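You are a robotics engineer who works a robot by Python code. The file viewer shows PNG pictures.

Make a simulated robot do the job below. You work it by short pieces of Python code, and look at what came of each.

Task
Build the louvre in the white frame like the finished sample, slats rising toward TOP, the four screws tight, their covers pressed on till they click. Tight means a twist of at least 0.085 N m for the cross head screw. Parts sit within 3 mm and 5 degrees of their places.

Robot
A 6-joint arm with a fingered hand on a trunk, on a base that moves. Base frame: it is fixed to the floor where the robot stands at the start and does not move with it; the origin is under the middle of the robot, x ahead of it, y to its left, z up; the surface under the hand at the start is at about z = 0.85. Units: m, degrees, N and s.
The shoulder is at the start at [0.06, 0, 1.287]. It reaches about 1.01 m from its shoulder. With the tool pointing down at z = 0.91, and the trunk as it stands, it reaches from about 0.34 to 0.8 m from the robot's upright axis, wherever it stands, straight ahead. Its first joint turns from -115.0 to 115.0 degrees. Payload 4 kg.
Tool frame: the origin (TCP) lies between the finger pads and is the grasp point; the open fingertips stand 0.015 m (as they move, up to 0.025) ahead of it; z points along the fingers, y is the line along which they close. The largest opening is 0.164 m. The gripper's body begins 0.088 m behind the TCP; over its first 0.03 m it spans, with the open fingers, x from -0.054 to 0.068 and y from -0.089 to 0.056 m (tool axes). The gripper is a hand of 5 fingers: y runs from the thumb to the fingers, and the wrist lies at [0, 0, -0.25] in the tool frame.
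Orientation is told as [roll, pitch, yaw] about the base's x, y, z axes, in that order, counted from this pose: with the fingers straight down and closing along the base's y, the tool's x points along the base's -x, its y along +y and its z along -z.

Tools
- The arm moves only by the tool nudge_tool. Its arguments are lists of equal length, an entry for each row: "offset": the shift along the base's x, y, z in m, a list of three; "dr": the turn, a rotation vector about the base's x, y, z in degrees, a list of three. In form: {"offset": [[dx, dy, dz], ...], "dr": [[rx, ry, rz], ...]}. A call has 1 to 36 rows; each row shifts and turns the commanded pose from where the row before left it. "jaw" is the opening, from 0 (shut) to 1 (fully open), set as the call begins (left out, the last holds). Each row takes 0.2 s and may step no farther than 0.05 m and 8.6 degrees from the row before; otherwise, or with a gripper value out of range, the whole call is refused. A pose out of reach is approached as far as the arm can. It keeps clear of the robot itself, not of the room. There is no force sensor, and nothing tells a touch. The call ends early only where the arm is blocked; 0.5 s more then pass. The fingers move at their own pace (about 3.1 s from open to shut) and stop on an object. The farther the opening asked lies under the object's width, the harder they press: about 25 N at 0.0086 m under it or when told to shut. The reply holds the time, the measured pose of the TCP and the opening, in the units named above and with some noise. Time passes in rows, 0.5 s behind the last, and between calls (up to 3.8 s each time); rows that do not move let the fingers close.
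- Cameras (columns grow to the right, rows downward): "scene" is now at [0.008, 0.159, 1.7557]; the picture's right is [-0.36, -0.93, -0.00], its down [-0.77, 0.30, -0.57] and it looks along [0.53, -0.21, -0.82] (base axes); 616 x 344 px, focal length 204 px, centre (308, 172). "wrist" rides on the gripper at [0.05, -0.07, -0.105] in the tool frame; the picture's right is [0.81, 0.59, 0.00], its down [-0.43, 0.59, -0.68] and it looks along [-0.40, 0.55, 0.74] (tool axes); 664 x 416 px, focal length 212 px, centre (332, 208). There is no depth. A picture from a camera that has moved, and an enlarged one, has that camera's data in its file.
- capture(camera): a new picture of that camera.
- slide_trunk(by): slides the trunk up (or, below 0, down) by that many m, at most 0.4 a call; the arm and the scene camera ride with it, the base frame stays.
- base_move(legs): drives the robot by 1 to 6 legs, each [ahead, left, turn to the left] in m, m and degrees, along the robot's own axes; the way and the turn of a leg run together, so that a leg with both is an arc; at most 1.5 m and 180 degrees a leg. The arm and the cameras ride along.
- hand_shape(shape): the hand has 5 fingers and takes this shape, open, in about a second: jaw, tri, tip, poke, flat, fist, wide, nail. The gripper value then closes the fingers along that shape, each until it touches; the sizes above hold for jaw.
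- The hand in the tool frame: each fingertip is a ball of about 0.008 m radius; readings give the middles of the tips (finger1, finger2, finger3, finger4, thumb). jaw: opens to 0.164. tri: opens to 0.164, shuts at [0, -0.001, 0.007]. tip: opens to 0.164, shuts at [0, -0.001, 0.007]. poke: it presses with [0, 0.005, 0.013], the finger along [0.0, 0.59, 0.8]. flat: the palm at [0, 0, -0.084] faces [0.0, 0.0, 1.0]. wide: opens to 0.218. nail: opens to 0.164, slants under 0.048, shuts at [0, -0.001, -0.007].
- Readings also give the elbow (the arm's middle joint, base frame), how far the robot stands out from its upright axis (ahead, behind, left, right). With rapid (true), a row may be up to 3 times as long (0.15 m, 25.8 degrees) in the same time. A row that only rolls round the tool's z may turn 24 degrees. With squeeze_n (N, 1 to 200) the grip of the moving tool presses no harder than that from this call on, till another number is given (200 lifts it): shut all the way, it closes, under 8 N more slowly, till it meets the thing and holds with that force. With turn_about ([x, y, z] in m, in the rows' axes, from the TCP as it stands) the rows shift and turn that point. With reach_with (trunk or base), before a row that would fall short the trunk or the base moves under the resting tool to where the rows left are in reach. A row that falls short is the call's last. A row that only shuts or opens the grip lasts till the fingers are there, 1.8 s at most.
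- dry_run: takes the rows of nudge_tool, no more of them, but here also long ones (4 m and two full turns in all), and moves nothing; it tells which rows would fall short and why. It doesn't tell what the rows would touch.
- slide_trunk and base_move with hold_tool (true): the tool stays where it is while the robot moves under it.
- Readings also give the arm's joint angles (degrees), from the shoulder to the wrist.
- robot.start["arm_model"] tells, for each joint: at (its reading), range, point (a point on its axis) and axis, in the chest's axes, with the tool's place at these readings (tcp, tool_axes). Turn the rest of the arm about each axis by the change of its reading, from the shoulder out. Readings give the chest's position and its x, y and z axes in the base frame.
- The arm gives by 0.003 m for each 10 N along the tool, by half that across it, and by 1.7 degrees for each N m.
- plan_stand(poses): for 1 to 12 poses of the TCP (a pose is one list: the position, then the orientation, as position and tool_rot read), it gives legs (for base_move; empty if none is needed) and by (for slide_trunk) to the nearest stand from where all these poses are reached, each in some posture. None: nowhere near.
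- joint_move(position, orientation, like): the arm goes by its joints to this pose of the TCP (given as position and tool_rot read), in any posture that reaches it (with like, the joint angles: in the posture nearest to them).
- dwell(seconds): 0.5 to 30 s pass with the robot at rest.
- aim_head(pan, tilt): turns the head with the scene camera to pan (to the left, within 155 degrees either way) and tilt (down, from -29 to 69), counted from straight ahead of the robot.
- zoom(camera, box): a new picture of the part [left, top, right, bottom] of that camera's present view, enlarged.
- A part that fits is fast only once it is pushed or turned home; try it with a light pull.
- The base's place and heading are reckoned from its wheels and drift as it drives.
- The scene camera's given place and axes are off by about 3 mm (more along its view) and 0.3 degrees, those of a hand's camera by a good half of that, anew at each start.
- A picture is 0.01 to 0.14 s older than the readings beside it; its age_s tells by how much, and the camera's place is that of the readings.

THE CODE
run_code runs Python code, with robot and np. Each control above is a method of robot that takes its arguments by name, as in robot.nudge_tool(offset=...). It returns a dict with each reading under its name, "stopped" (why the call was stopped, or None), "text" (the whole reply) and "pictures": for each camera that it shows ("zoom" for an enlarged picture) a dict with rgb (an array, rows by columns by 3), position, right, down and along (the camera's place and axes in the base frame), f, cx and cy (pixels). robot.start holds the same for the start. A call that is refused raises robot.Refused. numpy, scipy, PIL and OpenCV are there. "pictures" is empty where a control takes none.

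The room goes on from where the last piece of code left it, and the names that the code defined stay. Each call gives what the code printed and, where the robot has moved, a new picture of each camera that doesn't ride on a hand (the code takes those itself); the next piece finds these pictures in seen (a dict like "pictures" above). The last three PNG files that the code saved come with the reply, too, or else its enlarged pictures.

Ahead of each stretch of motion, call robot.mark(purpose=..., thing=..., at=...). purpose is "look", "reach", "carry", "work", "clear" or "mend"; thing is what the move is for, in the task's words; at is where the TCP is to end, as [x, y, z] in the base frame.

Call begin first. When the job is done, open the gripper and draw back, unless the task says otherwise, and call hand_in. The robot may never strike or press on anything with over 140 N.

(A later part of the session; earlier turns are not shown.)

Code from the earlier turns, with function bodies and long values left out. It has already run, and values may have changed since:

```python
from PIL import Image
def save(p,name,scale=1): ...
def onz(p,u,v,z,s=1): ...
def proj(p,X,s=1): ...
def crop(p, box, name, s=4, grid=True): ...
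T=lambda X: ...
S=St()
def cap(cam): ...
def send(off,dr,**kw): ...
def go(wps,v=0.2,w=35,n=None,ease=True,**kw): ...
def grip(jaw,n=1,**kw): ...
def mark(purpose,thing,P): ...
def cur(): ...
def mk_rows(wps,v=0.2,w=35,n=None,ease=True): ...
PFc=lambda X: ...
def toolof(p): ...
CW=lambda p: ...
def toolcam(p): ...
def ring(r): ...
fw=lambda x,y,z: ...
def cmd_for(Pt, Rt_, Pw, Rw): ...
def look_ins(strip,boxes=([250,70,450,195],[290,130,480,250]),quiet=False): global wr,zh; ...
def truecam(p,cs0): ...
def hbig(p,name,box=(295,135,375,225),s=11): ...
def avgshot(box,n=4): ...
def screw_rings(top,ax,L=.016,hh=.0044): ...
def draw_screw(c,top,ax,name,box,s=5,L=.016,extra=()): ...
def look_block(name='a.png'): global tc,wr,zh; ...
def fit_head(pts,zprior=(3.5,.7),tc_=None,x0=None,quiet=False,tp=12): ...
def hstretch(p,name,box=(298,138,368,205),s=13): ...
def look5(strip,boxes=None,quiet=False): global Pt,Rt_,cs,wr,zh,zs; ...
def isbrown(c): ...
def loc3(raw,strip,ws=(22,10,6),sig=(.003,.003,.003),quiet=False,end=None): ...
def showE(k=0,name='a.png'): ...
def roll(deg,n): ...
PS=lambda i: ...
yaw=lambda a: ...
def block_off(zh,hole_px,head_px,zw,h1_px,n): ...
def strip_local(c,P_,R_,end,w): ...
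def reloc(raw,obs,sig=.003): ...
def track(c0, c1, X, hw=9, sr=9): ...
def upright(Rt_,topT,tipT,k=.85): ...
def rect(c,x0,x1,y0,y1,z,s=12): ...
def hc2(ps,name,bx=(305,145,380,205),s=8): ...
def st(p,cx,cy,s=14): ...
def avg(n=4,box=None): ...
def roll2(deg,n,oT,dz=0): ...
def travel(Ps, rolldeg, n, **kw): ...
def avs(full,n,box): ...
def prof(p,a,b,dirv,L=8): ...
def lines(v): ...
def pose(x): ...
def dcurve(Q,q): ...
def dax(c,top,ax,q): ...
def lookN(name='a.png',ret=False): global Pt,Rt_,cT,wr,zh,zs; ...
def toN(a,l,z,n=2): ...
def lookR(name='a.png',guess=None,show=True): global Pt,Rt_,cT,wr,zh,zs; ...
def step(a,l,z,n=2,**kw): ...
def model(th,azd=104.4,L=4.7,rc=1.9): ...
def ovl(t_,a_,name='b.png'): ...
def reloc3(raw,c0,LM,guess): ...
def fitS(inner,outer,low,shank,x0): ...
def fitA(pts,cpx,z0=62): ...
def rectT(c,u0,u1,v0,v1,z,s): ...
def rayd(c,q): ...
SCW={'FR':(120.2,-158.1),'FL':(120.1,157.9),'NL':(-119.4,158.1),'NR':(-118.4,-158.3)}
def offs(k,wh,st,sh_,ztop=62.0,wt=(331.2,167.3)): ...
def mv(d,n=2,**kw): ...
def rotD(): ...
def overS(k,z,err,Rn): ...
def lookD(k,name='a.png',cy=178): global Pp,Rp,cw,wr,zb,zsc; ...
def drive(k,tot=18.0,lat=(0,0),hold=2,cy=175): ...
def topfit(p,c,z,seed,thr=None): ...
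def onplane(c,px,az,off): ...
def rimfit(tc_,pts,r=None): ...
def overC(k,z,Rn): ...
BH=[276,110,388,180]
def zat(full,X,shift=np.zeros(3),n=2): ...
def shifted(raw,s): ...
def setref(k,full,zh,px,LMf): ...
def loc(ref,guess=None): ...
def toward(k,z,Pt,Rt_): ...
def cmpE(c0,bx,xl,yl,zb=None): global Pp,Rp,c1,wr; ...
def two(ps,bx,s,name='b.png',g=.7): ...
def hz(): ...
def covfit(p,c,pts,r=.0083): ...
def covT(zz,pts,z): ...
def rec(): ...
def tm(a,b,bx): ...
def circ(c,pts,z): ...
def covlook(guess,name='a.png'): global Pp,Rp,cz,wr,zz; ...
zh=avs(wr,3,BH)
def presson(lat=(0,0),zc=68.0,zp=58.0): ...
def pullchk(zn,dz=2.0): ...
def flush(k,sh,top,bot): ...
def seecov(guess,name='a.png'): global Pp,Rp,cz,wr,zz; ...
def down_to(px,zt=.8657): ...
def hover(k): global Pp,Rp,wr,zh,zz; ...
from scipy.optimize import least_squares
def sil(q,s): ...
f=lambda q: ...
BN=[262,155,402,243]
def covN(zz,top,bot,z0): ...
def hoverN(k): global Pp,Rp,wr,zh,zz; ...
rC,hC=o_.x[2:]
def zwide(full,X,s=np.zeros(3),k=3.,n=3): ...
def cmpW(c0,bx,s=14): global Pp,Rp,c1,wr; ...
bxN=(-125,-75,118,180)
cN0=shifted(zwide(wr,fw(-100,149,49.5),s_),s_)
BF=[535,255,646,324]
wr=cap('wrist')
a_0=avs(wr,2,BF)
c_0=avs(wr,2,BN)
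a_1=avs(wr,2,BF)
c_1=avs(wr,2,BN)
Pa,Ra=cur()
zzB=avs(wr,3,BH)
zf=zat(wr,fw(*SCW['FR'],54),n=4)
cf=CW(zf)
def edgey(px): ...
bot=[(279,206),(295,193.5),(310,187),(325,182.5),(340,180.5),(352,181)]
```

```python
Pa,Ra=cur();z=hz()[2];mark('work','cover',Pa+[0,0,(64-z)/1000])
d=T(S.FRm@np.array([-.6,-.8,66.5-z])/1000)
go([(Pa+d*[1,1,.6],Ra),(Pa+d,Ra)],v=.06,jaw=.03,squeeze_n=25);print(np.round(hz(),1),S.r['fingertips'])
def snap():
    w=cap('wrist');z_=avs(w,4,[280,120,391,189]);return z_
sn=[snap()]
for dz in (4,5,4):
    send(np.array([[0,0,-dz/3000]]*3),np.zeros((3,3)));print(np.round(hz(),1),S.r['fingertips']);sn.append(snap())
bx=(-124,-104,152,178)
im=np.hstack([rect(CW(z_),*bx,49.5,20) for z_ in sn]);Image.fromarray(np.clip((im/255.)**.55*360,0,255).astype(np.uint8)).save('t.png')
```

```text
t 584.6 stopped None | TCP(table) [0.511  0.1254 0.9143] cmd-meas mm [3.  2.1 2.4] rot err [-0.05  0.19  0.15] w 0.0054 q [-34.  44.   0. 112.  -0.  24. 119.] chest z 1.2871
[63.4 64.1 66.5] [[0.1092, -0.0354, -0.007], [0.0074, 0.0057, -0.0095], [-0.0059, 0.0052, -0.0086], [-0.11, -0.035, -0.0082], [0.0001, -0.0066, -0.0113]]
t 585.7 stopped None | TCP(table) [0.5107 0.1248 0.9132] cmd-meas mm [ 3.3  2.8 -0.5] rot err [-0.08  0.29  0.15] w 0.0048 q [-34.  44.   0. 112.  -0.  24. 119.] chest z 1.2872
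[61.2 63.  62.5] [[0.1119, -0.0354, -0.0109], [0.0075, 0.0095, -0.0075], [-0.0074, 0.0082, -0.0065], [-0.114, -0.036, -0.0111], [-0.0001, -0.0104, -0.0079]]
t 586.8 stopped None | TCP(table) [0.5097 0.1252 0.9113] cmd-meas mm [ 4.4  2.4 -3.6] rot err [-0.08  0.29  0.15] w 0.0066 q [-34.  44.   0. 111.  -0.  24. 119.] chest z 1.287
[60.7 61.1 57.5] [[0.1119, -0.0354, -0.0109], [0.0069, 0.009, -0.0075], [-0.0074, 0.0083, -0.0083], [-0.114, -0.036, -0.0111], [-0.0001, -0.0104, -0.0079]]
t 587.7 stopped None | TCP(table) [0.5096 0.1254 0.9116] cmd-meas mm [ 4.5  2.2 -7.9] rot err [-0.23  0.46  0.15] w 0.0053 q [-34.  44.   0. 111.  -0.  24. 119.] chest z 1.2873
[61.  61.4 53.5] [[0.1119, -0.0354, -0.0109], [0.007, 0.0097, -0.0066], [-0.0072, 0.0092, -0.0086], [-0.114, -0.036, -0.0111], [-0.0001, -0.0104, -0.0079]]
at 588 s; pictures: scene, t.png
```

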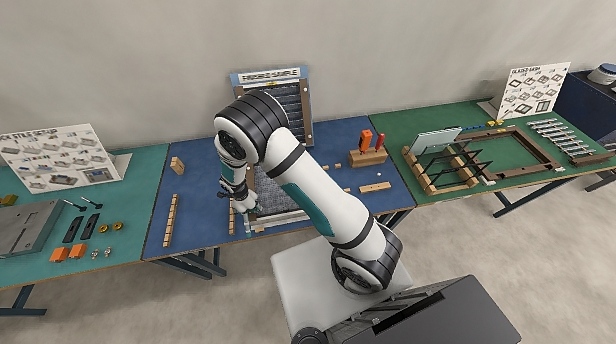

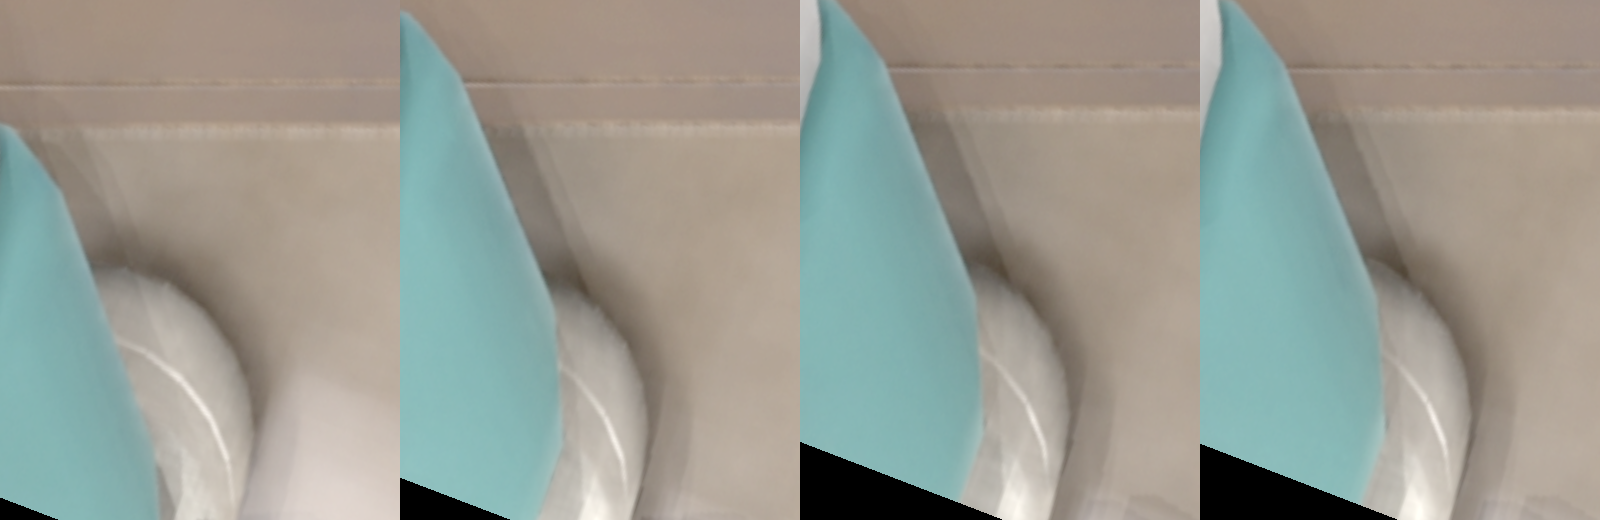

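```python
Pa,Ra=cur();mark('clear','cover',Pa+[0,0,.045])
go([(Pa+[0,0,.04],Ra)],n=3,ease=False)
G4=np.array([.609,-.549,.8526]);e4=np.array([.004,.0035,.003]);R4=yaw(0);Pa,Ra=cur()
wps=[(Pa+[.006,-.04,.022],yaw(-72)),(np.array([.562,-.25,.972]),yaw(-25)),(np.array([.594,-.485,.962]),R4),(G4+e4+[-.003,.002,.06],R4),(G4+e4+[-.001,0,.014],R4)]
off,dr=mk_rows(wps,.22,35);print(robot.dry_run(offset=off.tolist(),dr=dr.tolist())['text'][:100])
mark('reach','cover',G4)
go(wps,v=.22,jaw=.18,squeeze_n=5);print(S.r['fingertips'])
wr=cap('wrist');save(wr,'w.png');Pp,Rp=toolof(wr);print('pic TCP',T(Pp))
zz=avs(wr,2,[262,145,402,233]);cz=CW(zz);crop(zz,(200,60,480,340),'a.png',3)
```

```text
t 588.8 stopped None | TCP(table) [0.5077 0.126  0.942 ] cmd-meas mm [6.4 1.6 1.7] rot err [-0.05  0.19  0.15] w 0.0047 q [-34.  40.   0. 113.  -0.  27. 119.] chest z 1.287
every row is in reach
fingertips at the last pose, as now bent (base frame): [[0.493, -0.525, 0.878]
t 594.2 stopped None | TCP(table) [ 0.6066 -0.548   0.8668] cmd-meas mm [5.4 2.5 2.8] rot err [-0.4   0.1   0.05] w 0.0287 q [ 48.  57.   0.  92.   1.  31. -38.] chest z 1.2877
[[0.1119, -0.0354, -0.0109], [0.0131, 0.0192, -0.0072], [-0.0145, 0.0178, -0.0063], [-0.114, -0.036, -0.0111], [-0.0001, -0.0232, -0.0069]]
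pic TCP [ 0.6071 -0.5483  0.8664]
at 594 s; pictures: scene, w.png, a.png
```

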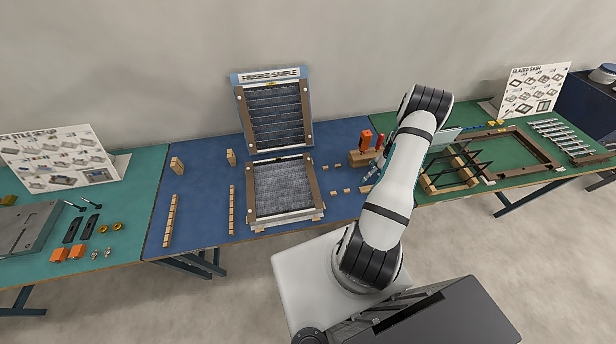

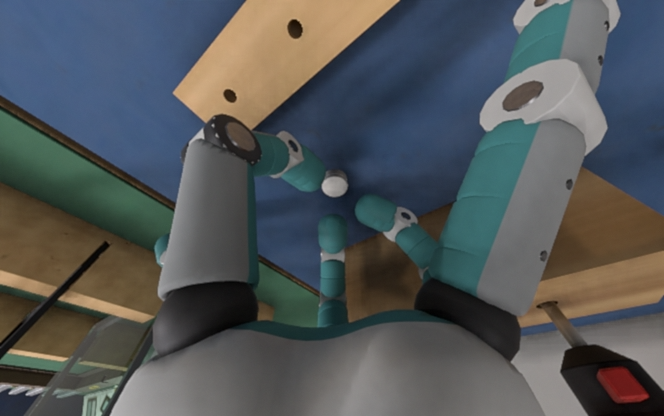

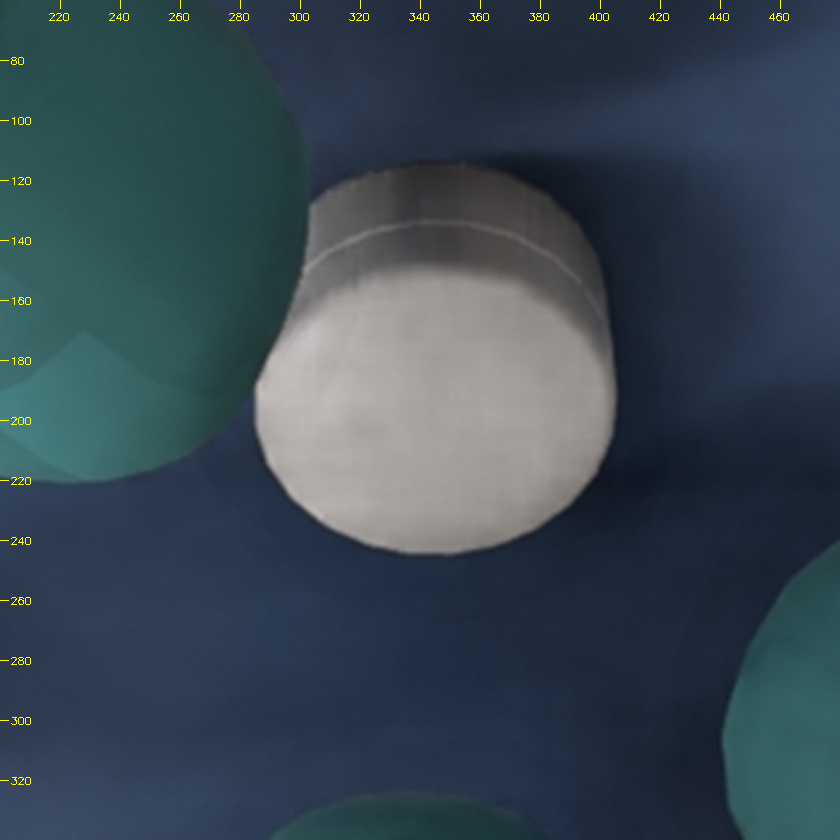

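```python
zm=(Pp[2]+S.P[2])/2;Xc=onz(cz,345.3,196.3,.8587+Pp[2]-zm);d=T(Xc-Pp);d[2]=.8526-zm;print(d*1000)
Pa,Ra=cur();go([(Pa+d*[1,1,.4],Ra),(Pa+d,Ra)],n=4,ease=False)
r=send(np.array([[0,0,0],[0,0,0],[0,0,-.0007],[0,0,-.0007],[0,0,0],[0,0,0]]),np.zeros((6,3)),jaw=0,squeeze_n=5);print(r['fingertips'])
wr=cap('wrist');Pp,Rp=toolof(wr);print('pic TCP',T(Pp));zz0=avs(wr,2,BN);zgrip=(Pp[2]+S.P[2])/2-.85
mark('carry','cover',T(fw(*SCW['NR'],54)))
send(np.array([[0,0,.005],[0,0,.006],[0,0,.005]]),np.zeros((3,3)));print(S.r['fingertips'])
wr=cap('wrist');zz=avs(wr,2,BN);two([zz0,zz],(230,90,450,330),3,name='a.png')
```

```text
[  0.439    1.2812 -13.9878]
t 595.3 stopped None | TCP(table) [ 0.6088 -0.5466  0.8535] cmd-meas mm [3.6 2.3 2.1] rot err [-0.4   0.1   0.15] w 0.0287 q [ 47.  59.   0.  91.   1.  30. -38.] chest z 1.2877
t 597.5 stopped None | TCP(table) [ 0.6104 -0.5477  0.8531] cmd-meas mm [2.  3.5 1.1] rot err [-0.3  -0.   -0.05] w 0.0123 q [ 47.  59.   0.  91.   0.  30. -38.] chest z 1.2878
[[0.1035, -0.0328, -0.0016], [0.009, 0.0108, -0.0068], [-0.0086, 0.0123, -0.0083], [-0.1031, -0.0336, -0.0027], [-0.0001, -0.013, -0.0081]]
pic TCP [ 0.61   -0.5482  0.8522]
t 598.6 stopped None | TCP(table) [ 0.6087 -0.5472  0.8669] cmd-meas mm [3.7 3.  3.3] rot err [-0.3   0.1   0.05] w 0.0124 q [ 47.  57.   0.  92.   1.  31. -38.] chest z 1.2877
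[[0.0965, -0.0309, 0.0018], [0.0085, 0.0106, -0.0082], [-0.0086, 0.0123, -0.0083], [-0.0955, -0.0314, 0.0031], [-0.0001, -0.013, -0.0081]]
at 599 s; pictures: scene, a.png
```

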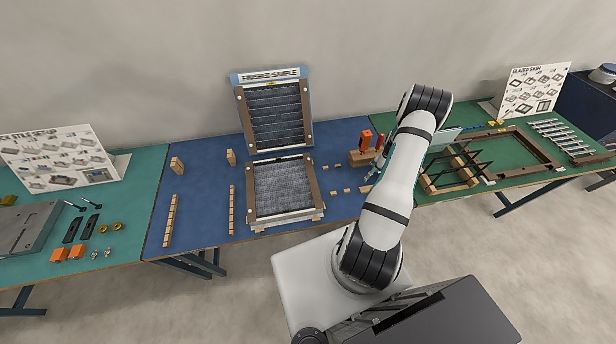

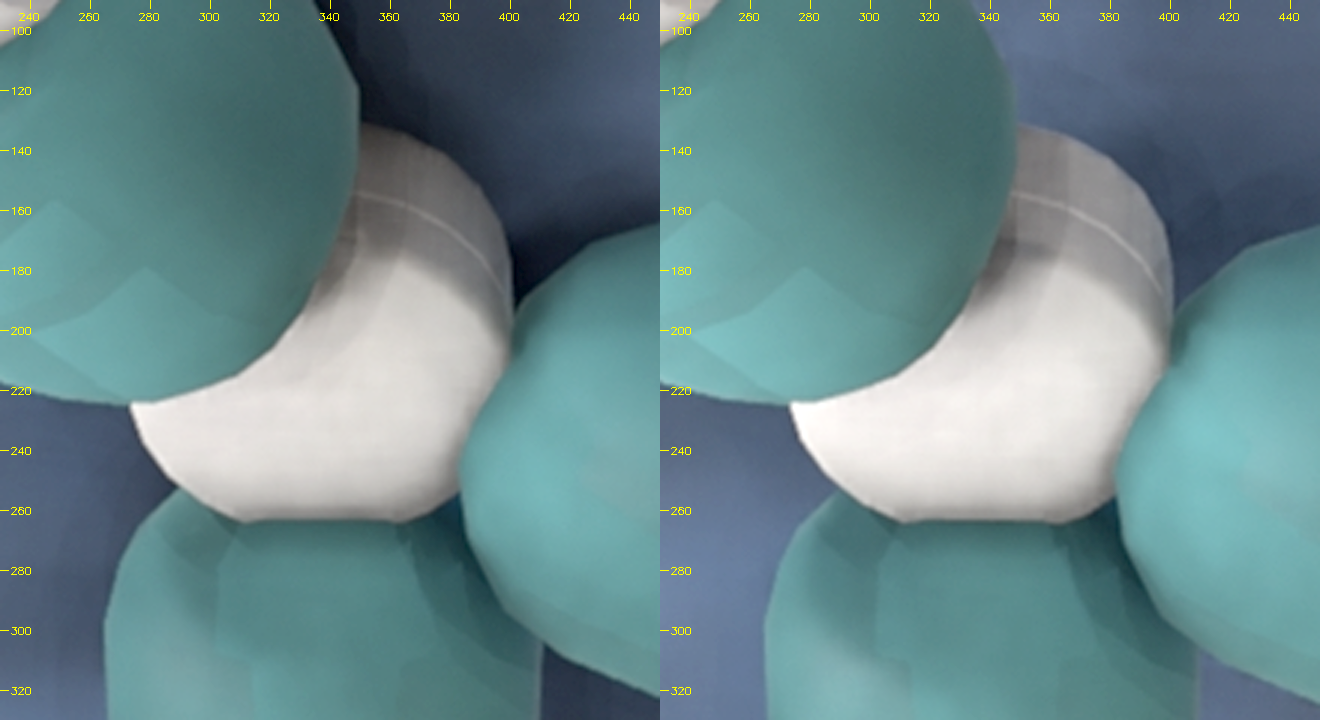

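```python
def covN2(zz,top,bot,z0):
    tcz=toolcam(zz);A=np.array([onz(tcz,x,y,z0-hC) for x,y in top])[:,:2];Bq=np.array([onz(tcz,x,y,z0) for x,y in bot])[:,:2]
    o_=least_squares(lambda q:np.r_[np.hypot(*(A-q).T)-rC,np.hypot(*(Bq-q).T)-rC]*1e4,[0,0.],x_scale=.001);print('cover in tool',(o_.x*1000).round(2),o_.fun.round(1));return np.r_[o_.x,z0]
print(zgrip)
cvT=covN2(zz,[(273.5,226),(284,247),(302,259.5),(380,256.5)],[(352,131),(377,140),(394,159)],.0032)
Rn=yaw(42);Ph=overC('NR',53.7+48,Rn)+[.002,-.0005,.001];Pa,Ra=cur();print(Ph)
wps=[(Pa+[-.012,.012,.045],Ra),(np.array([.565,-.40,.962]),yaw(15)),(Ph+[.01,-.045,.006],yaw(39)),(Ph+[0,0,.003],Rn),(Ph,Rn)]
off,dr=mk_rows(wps+[(Ph-[0,0,.06],Rn)],.18,35);print(robot.dry_run(offset=off.tolist(),dr=dr.tolist())['text'][:100])
go(wps,v=.18)
hoverN('NR')
```

```text
0.002672409814715393
cover in tool [-0.71  1.21] [1.2 1.4 0.1 1.4 0.5 1.6 0.4]
[ 0.5134 -0.1906  0.9578]
every row is in reach
fingertips at the last pose, as now bent (base frame): [[0.393, -0.211, 0.893]
t 602.8 stopped None | TCP(table) [ 0.5094 -0.1933  0.9548] cmd-meas mm [4.  2.7 3. ] rot err [-0.35  0.09  0.05] w 0.0128 q [  8.  27.   0. 137.   1.  16. -41.] chest z 1.2868
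pic [-117.34 -158.5   101.31] meas [-117.38 -158.95  101.37] cmd [-113.41 -156.28  104.4 ] [[0.0943, -0.0316, 0.003], [0.0078, 0.0112, -0.0085], [-0.0089, 0.0104, -0.0082], [-0.0955, -0.0314, 0.0031], [-0.0001, -0.013, -0.0081]] [338.0053 269.3858]
at 603 s; pictures: scene, w.png, a.png, b.png
```

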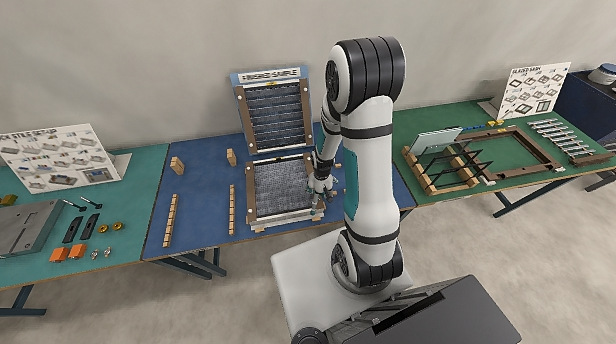

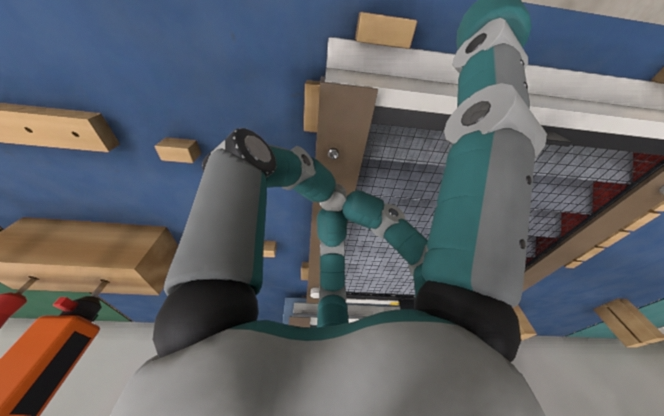

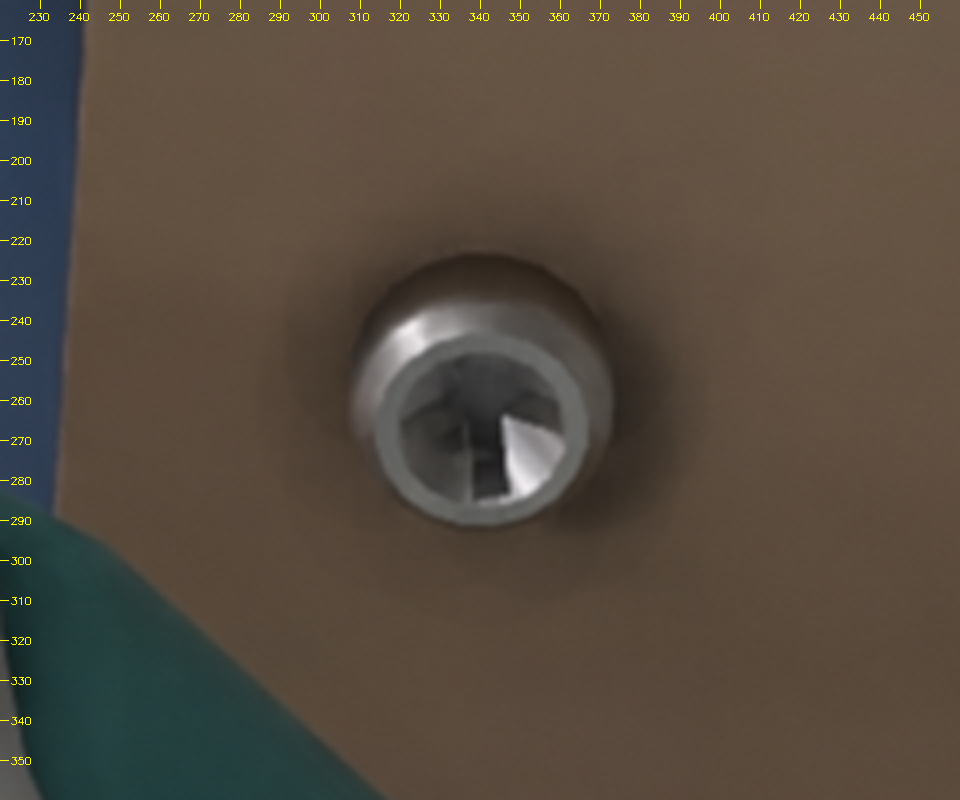

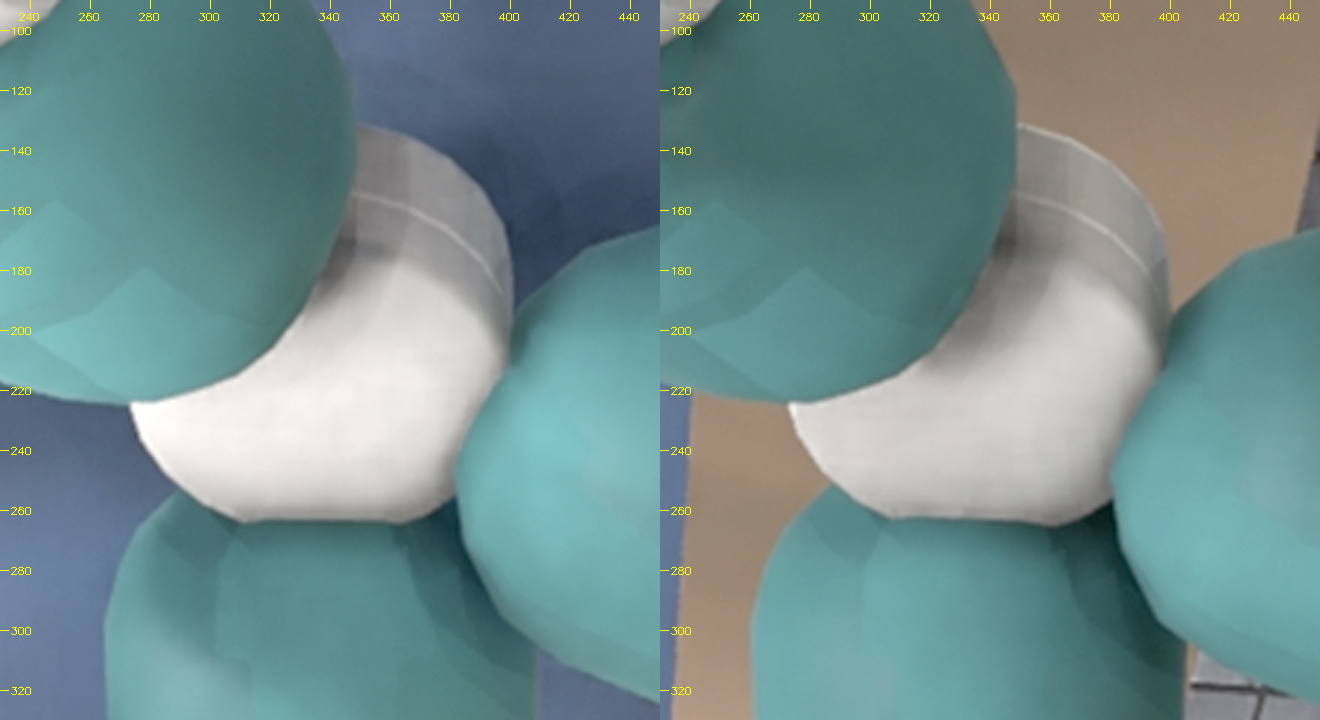

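```python
cvT=np.array([-.00055,.00085,.0028])
H=fw(*SCW['NR'],53.7);s_=H-onz(CW(zh),340.5,267.2,H[2]);Pp,Rp=toolof(zh);Pt=Pp+s_;print(PFc(Pt+Rp@cvT),T(s_*1000))
bxR=(-178,-108,-180,-126);cR0=shifted(zwide(wr,fw(-143,-153,49.5),s_),s_)
d=toward('NR',56.0,Pt,Rp);print(d)
Pa,Ra=cur();dT=T(S.FRm@d/1000)
go([(Pa+dT*[1,1,.6],Ra),(Pa+dT,Ra)],v=.06)
a0,a1=cmpW(cR0,bxR,11)
```

```text
[-117.35 -158.93  101.7 ] [ 0.3642 -0.3048  0.    ]
[ -1.05   0.63 -45.7 ]
t 604.4 stopped None | TCP(table) [ 0.508  -0.1941  0.9098] cmd-meas mm [4.4 4.2 2.3] rot err [-0.21  0.08  0.05] w 0.0123 q [  8.  36.   0. 135.   2.   9. -42.] chest z 1.2868
pic [-118.74 -159.29   56.89] meas [-119.24 -159.95   56.77] cmd [-114.84 -155.77   59.1 ] [[0.0929, -0.0309, 0.0027], [0.0095, 0.0104, -0.007], [-0.0089, 0.0104, -0.0082], [-0.0955, -0.0314, 0.0031], [-0.0001, -0.013, -0.0081]]
at 604 s; pictures: scene, t.png
```

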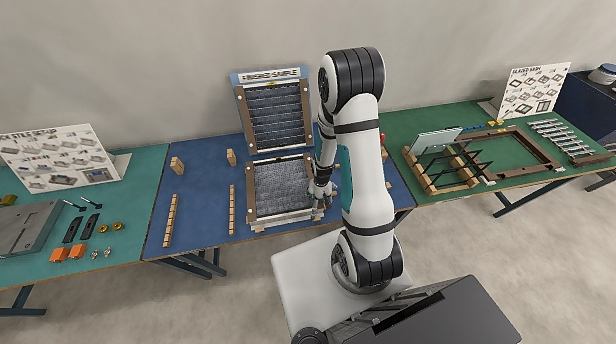

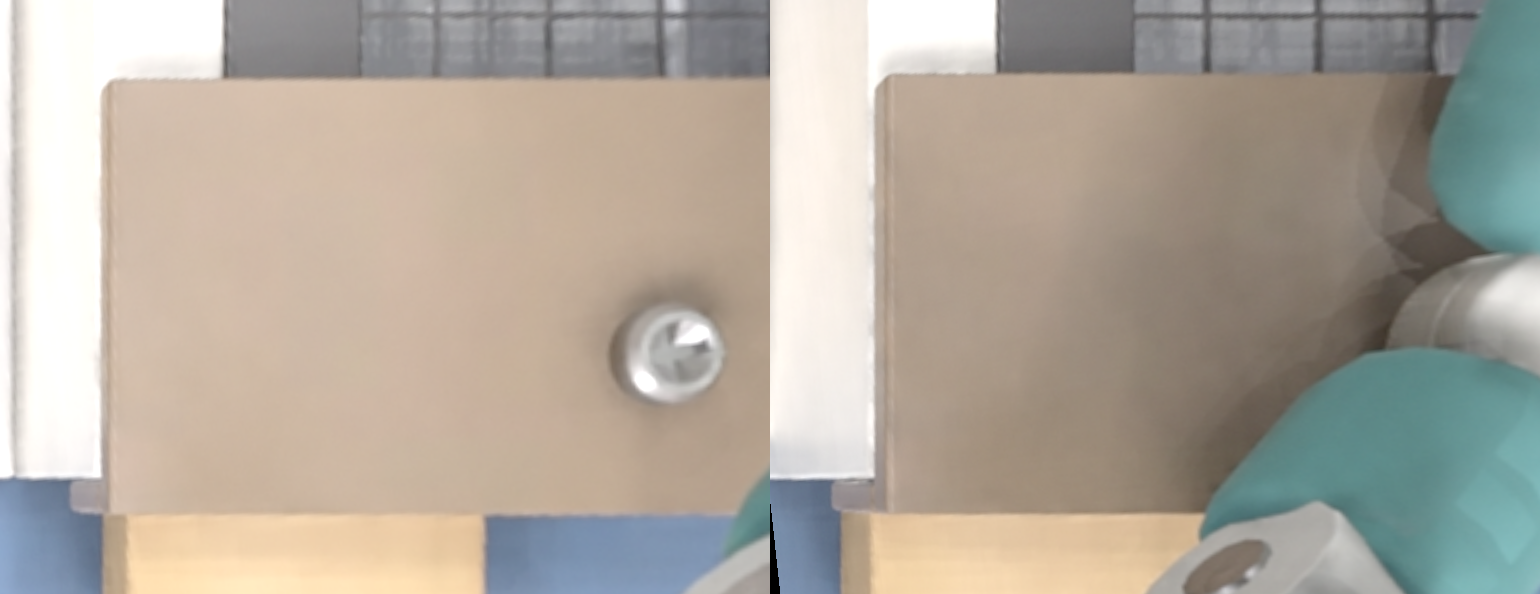

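```python
zs_=[avs(wr,2,BN)];z=hz()[2];mark('work','cover',cur()[0]+[0,0,(55.4-z)/1000])
o_=np.zeros((5,3));o_[1:,2]=(55.0-z)/4000;o_[0,:2]=(S.FRm@[.5,1.3,0])[:2]/1000
send(o_,np.zeros((5,3)));print(np.round(hz(),1),S.r['fingertips']);wr=cap('wrist');zs_.append(avs(wr,2,BN))
o_=np.zeros((6,3));o_[:5,2]=-8/5000
send(o_,np.zeros((6,3)),jaw=0,squeeze_n=11);print(np.round(hz(),1),S.r['fingertips'])
a0,a1=cmpW(cR0,bxR,11);zs_.append(avs(wr,2,BN));two(zs_,(250,100,420,290),3,name='b.png')
```

```text
t 605.9 stopped None | TCP(table) [ 0.5088 -0.1926  0.9045] cmd-meas mm [4.1 3.9 0.7] rot err [-0.13  0.15  0.15] w 0.0134 q [  8.  36.   0. 135.   2.   9. -41.] chest z 1.2869
[53.6 54.3 55. ] [[0.0929, -0.0309, 0.0027], [0.0085, 0.0112, -0.009], [-0.0089, 0.0104, -0.0082], [-0.0955, -0.0314, 0.0031], [-0.0008, -0.0139, -0.0079]]
t 607.1 stopped None | TCP(table) [ 0.5081 -0.1919  0.9003] cmd-meas mm [ 4.8  3.2 -3.1] rot err [-0.13  0.29  0.15] w 0.0146 q [  7.  37.   0. 134.   2.   8. -41.] chest z 1.2872
[49.5 50.1 47. ] [[0.0901, -0.0285, 0.0049], [0.0095, 0.0098, -0.0088], [-0.0088, 0.0109, -0.0085], [-0.0903, -0.029, 0.0045], [0.0001, -0.0139, -0.0082]]
pic [-119.39 -158.75   46.72] meas [-119.1  -157.7    47.27] cmd [-114.34 -154.47   44.2 ] [[0.0901, -0.0285, 0.0049], [0.0095, 0.0098, -0.0088], [-0.0088, 0.0109, -0.0085], [-0.0903, -0.029, 0.0045], [0.0001, -0.0139, -0.0082]]
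at 607 s; pictures: scene, t.png, b.png
```

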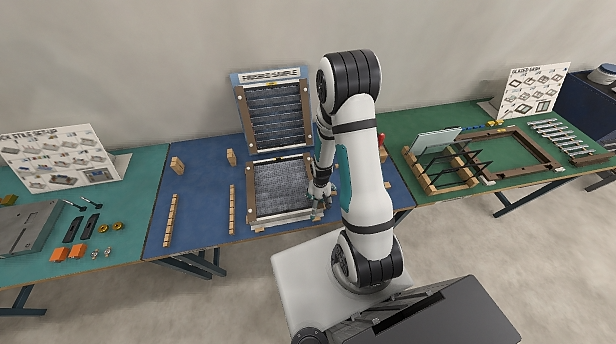

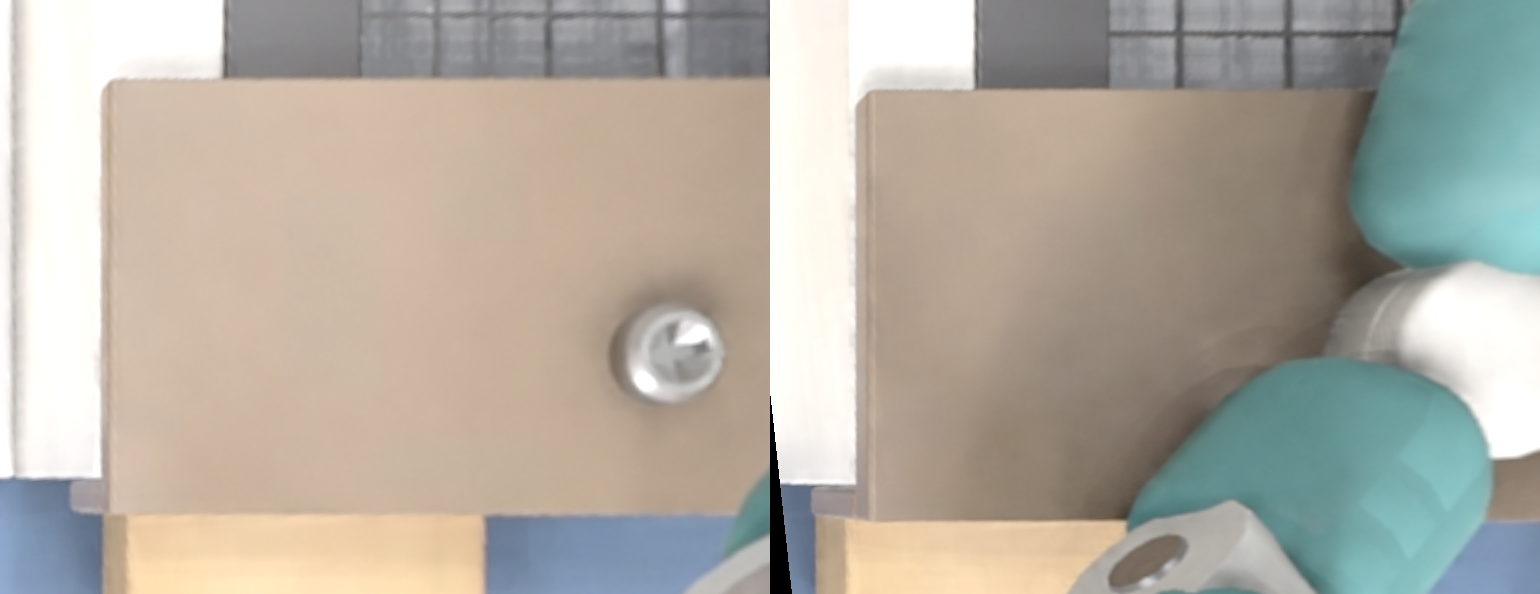

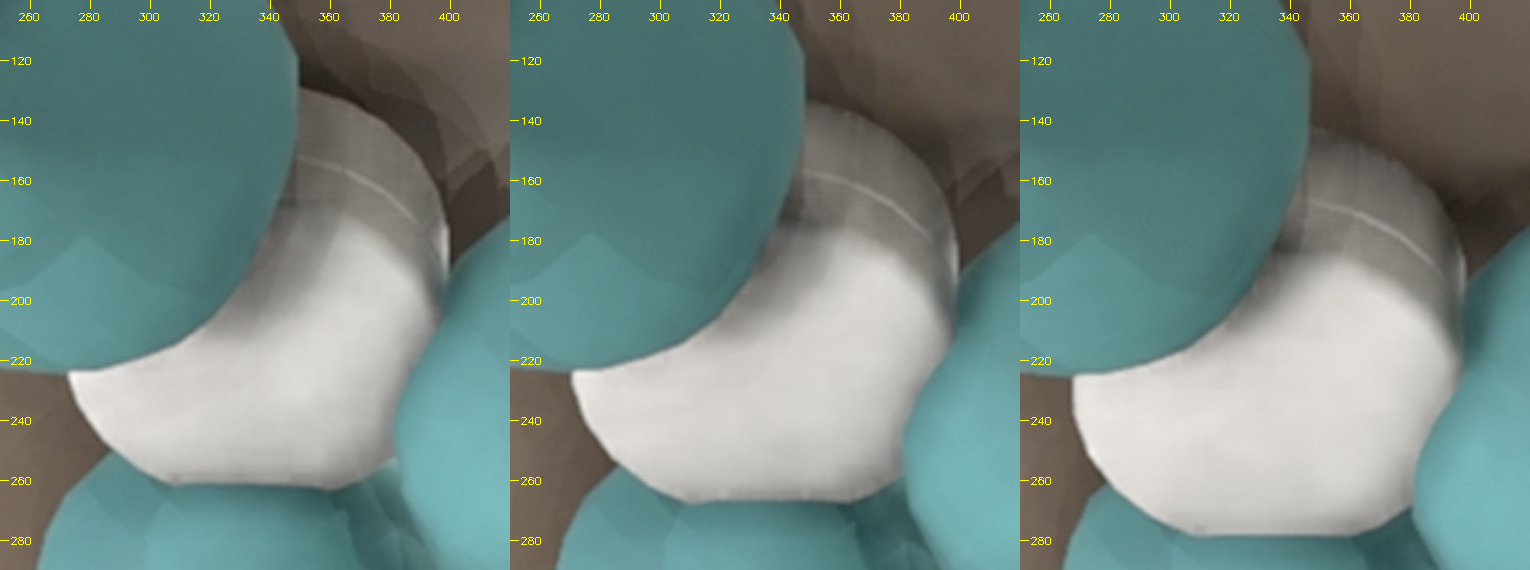

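```python
send(np.array([[0,0,.003],[0,0,.003],[0,0,.0015]]),np.zeros((3,3)),jaw=0,squeeze_n=5);print(np.round(hz(),1))
wr=cap('wrist');c_0=avs(wr,2,BN)
send(np.array([[0,0,.0012],[0,0,.0012]]),np.zeros((2,3)));print(np.round(hz(),1),S.r['fingertips'])
a0,a1=cmpW(cR0,bxR,11);c_1=avs(wr,2,BN);two([c_0,c_1],(250,100,420,290),3,name='b.png')
```

```text
t 608.2 stopped None | TCP(table) [ 0.5084 -0.1924  0.9024] cmd-meas mm [4.5 3.8 2.3] rot err [-0.13  0.15  0.15] w 0.0126 q [  7.  37.   0. 134.   2.   9. -41.] chest z 1.2887
[52.  52.2 54.5]
t 608.9 stopped None | TCP(table) [ 0.5088 -0.1919  0.9027] cmd-meas mm [4.1 3.2 4.4] rot err [-0.13  0.15  0.15] w 0.0112 q [  8.  36.   0. 135.   2.   9. -41.] chest z 1.2887
[53.7 52.5 56.9] [[0.0919, -0.0298, 0.0036], [0.009, 0.0111, -0.0067], [-0.0084, 0.012, -0.008], [-0.0929, -0.0293, 0.0032], [-0.0004, -0.0141, -0.0069]]
pic [-118.18 -157.24   50.91] meas [-118.4  -157.68   49.67] cmd [-114.34 -154.47   54.1 ] [[0.0919, -0.0298, 0.0036], [0.009, 0.0111, -0.0067], [-0.0084, 0.012, -0.008], [-0.0929, -0.0293, 0.0032], [-0.0004, -0.0141, -0.0069]]
at 609 s; pictures: scene, t.png, b.png
```

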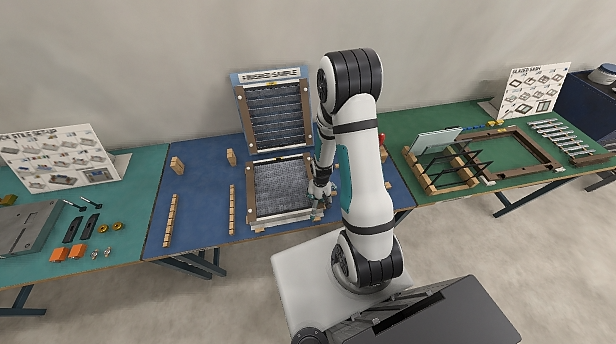

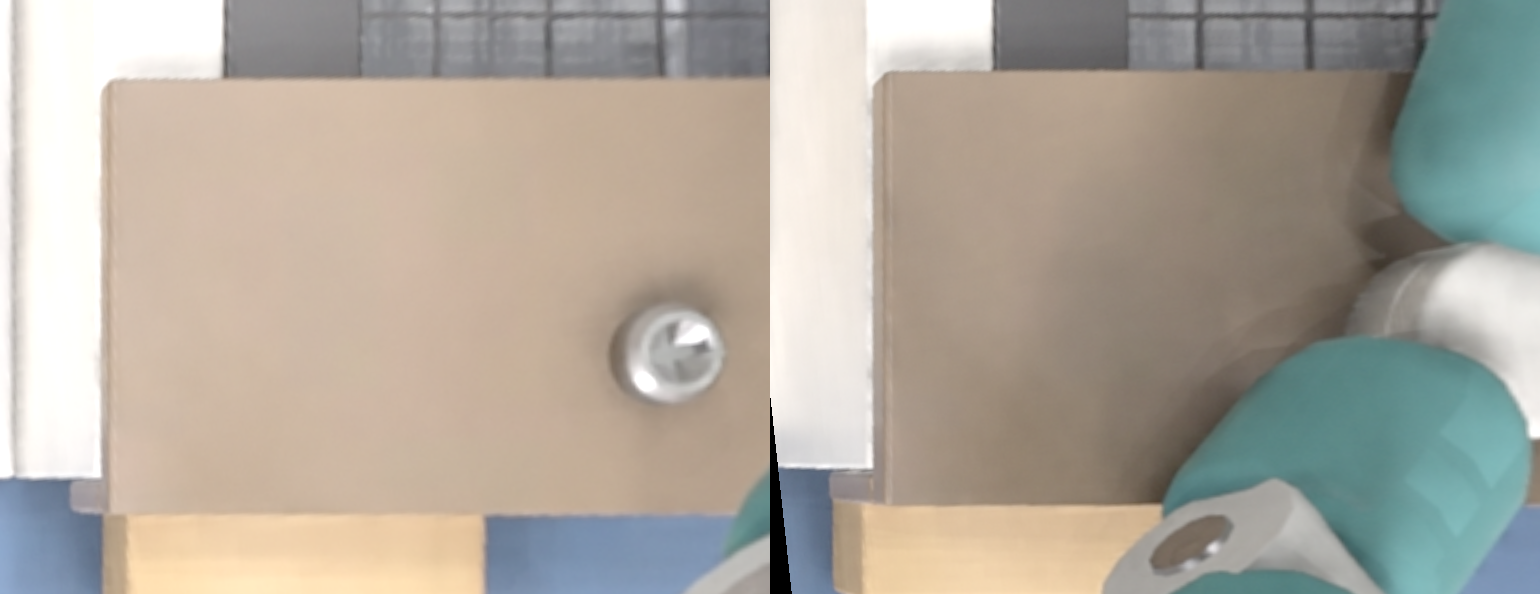

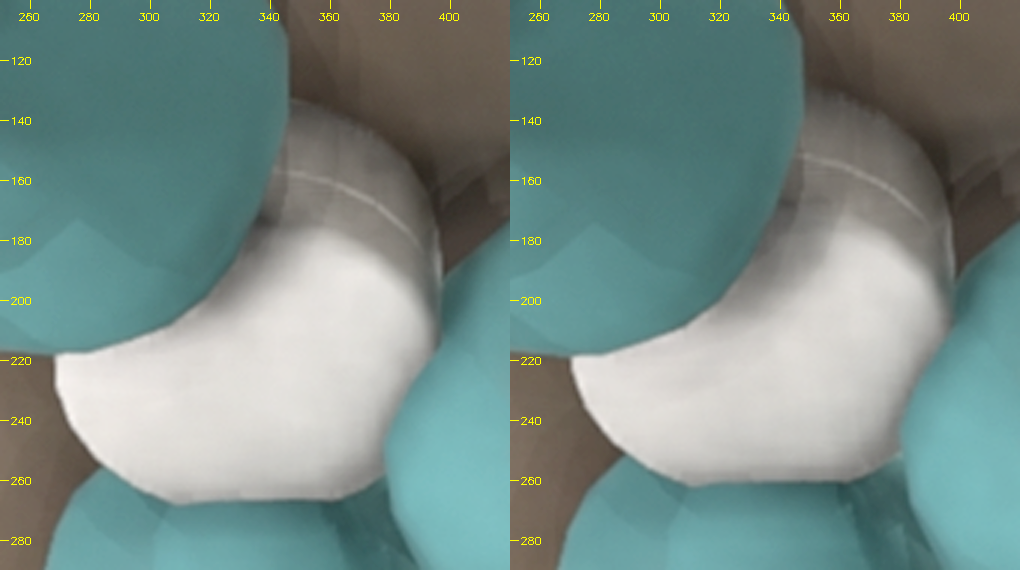

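```python
mark('work','cover',cur()[0]+[0,0,.007])
send(np.array([[0,0,0],[0,0,0],[0,0,.003],[0,0,.005],[0,0,.004]]),np.zeros((5,3)),jaw=.15,squeeze_n=25);print(np.round(hz(),1),S.r['fingertips'])
wr=cap('wrist');BS=[277,105,388,174];BS2=[266,140,399,223];sn=[(avs(wr,3,BS),avs(wr,3,BS2))]
lat=S.cR@np.array([cvT[0],cvT[1],0])
send(np.array([lat,[0,0,0],[0,0,-.001],[0,0,-.002]]),np.zeros((4,3)),jaw=.03);print(np.round(hz(),1),S.r['fingertips'])
wr=cap('wrist');sn.append((avs(wr,3,BS),avs(wr,3,BS2)))
send(np.array([[0,0,-.0025]]*5),np.zeros((5,3)));print(np.round(hz(),1),S.r['fingertips'])
wr=cap('wrist');sn.append((avs(wr,3,BS),avs(wr,3,BS2)))
rows=[np.hstack([rect(CW(a),-175,-155,-165,-128,49.5,12),rect(CW(b),-135,-108,-165,-128,49.5,12)]) for a,b in sn]
Image.fromarray(np.clip((np.hstack(rows)/255.)**.55*360,0,255).astype(np.uint8)).save('t.png')
```

```text
t 611.1 stopped None | TCP(table) [ 0.5084 -0.1914  0.9159] cmd-meas mm [4.5 2.8 3.2] rot err [-0.2   0.22  0.15] w 0.0238 q [  7.  34.   0. 135.   2.  10. -41.] chest z 1.2887
[65.2 65.7 68.9] [[0.1122, -0.0368, -0.0113], [0.0123, 0.0161, -0.0071], [-0.0123, 0.016, -0.0065], [-0.1123, -0.0358, -0.0097], [-0.0002, -0.0197, -0.006]]
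t 612.9 stopped None | TCP(table) [ 0.5099 -0.1912  0.9132] cmd-meas mm [4.  2.7 2.9] rot err [-0.13  0.15  0.15] w 0.0052 q [  7.  35.   0. 135.   2.  10. -41.] chest z 1.2887
[62.  63.  65.9] [[0.1122, -0.0368, -0.0113], [0.0068, 0.0073, -0.007], [-0.0069, 0.0092, -0.0068], [-0.1123, -0.0358, -0.0097], [0.0001, -0.0093, -0.007]]
t 614.4 stopped None | TCP(table) [ 0.5121 -0.1921  0.9086] cmd-meas mm [ 1.8  3.6 -5. ] rot err [-0.19  0.36  0.15] w 0.0092 q [  7.  36.   0. 134.   2.   9. -41.] chest z 1.2871
[58.  58.4 53.4] [[0.108, -0.0357, -0.0071], [0.0068, 0.0072, -0.0102], [-0.007, 0.008, -0.0104], [-0.1078, -0.035, -0.0071], [-0.0009, -0.009, -0.012]]
at 614 s; pictures: scene, t.png
```

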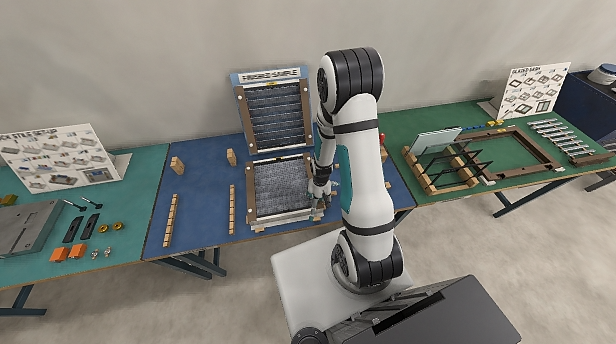

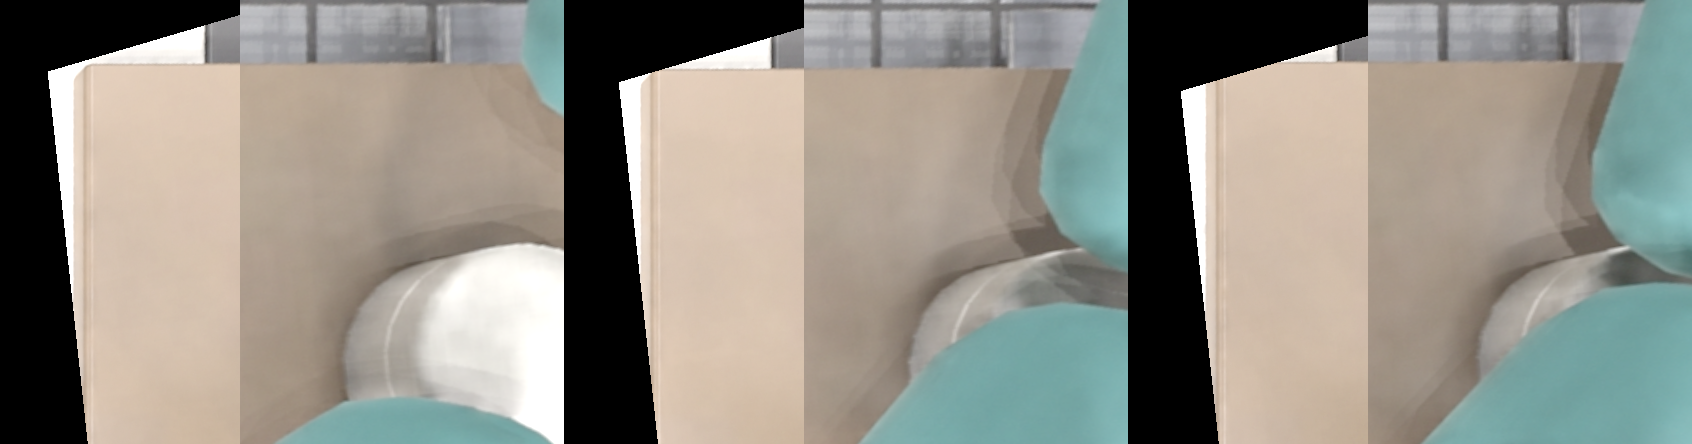

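```python
Pa,Ra=cur();Pe=np.array([.53,-.33,1.10]);mark('clear','cover',Pe)
go([(Pa+[0,0,.035],Ra)],n=3,ease=False)
Pa,Ra=cur()
go([(Pa+[0,-.004,.05],Ra),(np.array([.52,-.25,1.06]),Ra),(Pe,Ra)],v=.12,jaw=1.0,squeeze_n=25)
if S.r['gripper_width']<.15: grip(1.0,n=1)
wr=cap('wrist');save(wr,'w.png')
sc=cap('scene');za=avs(sc,3,[215,135,385,230]);crop(za,(0,0,616,344),'a.png',2)
zb_=avs(sc,3,[190,60,360,155]);crop(zb_,(0,0,616,344),'b.png',2)
```

```text
t 615.5 stopped None | TCP(table) [ 0.5095 -0.1906  0.9366] cmd-meas mm [4.4 2.1 2. ] rot err [-0.21  0.08  0.05] w 0.0048 q [  7.  30.   0. 136.   1.  13. -40.] chest z 1.2871
t 618.5 stopped None | TCP(table) [ 0.5261 -0.3343  1.0968] cmd-meas mm [3.9 4.3 3.2] rot err [-0.42  0.16  0.05] w 0.1635 q [ 30.   8.   0. 131.   0.  40. -62.] chest z 1.2871
at 618 s; pictures: scene, w.png, a.png, b.png
```

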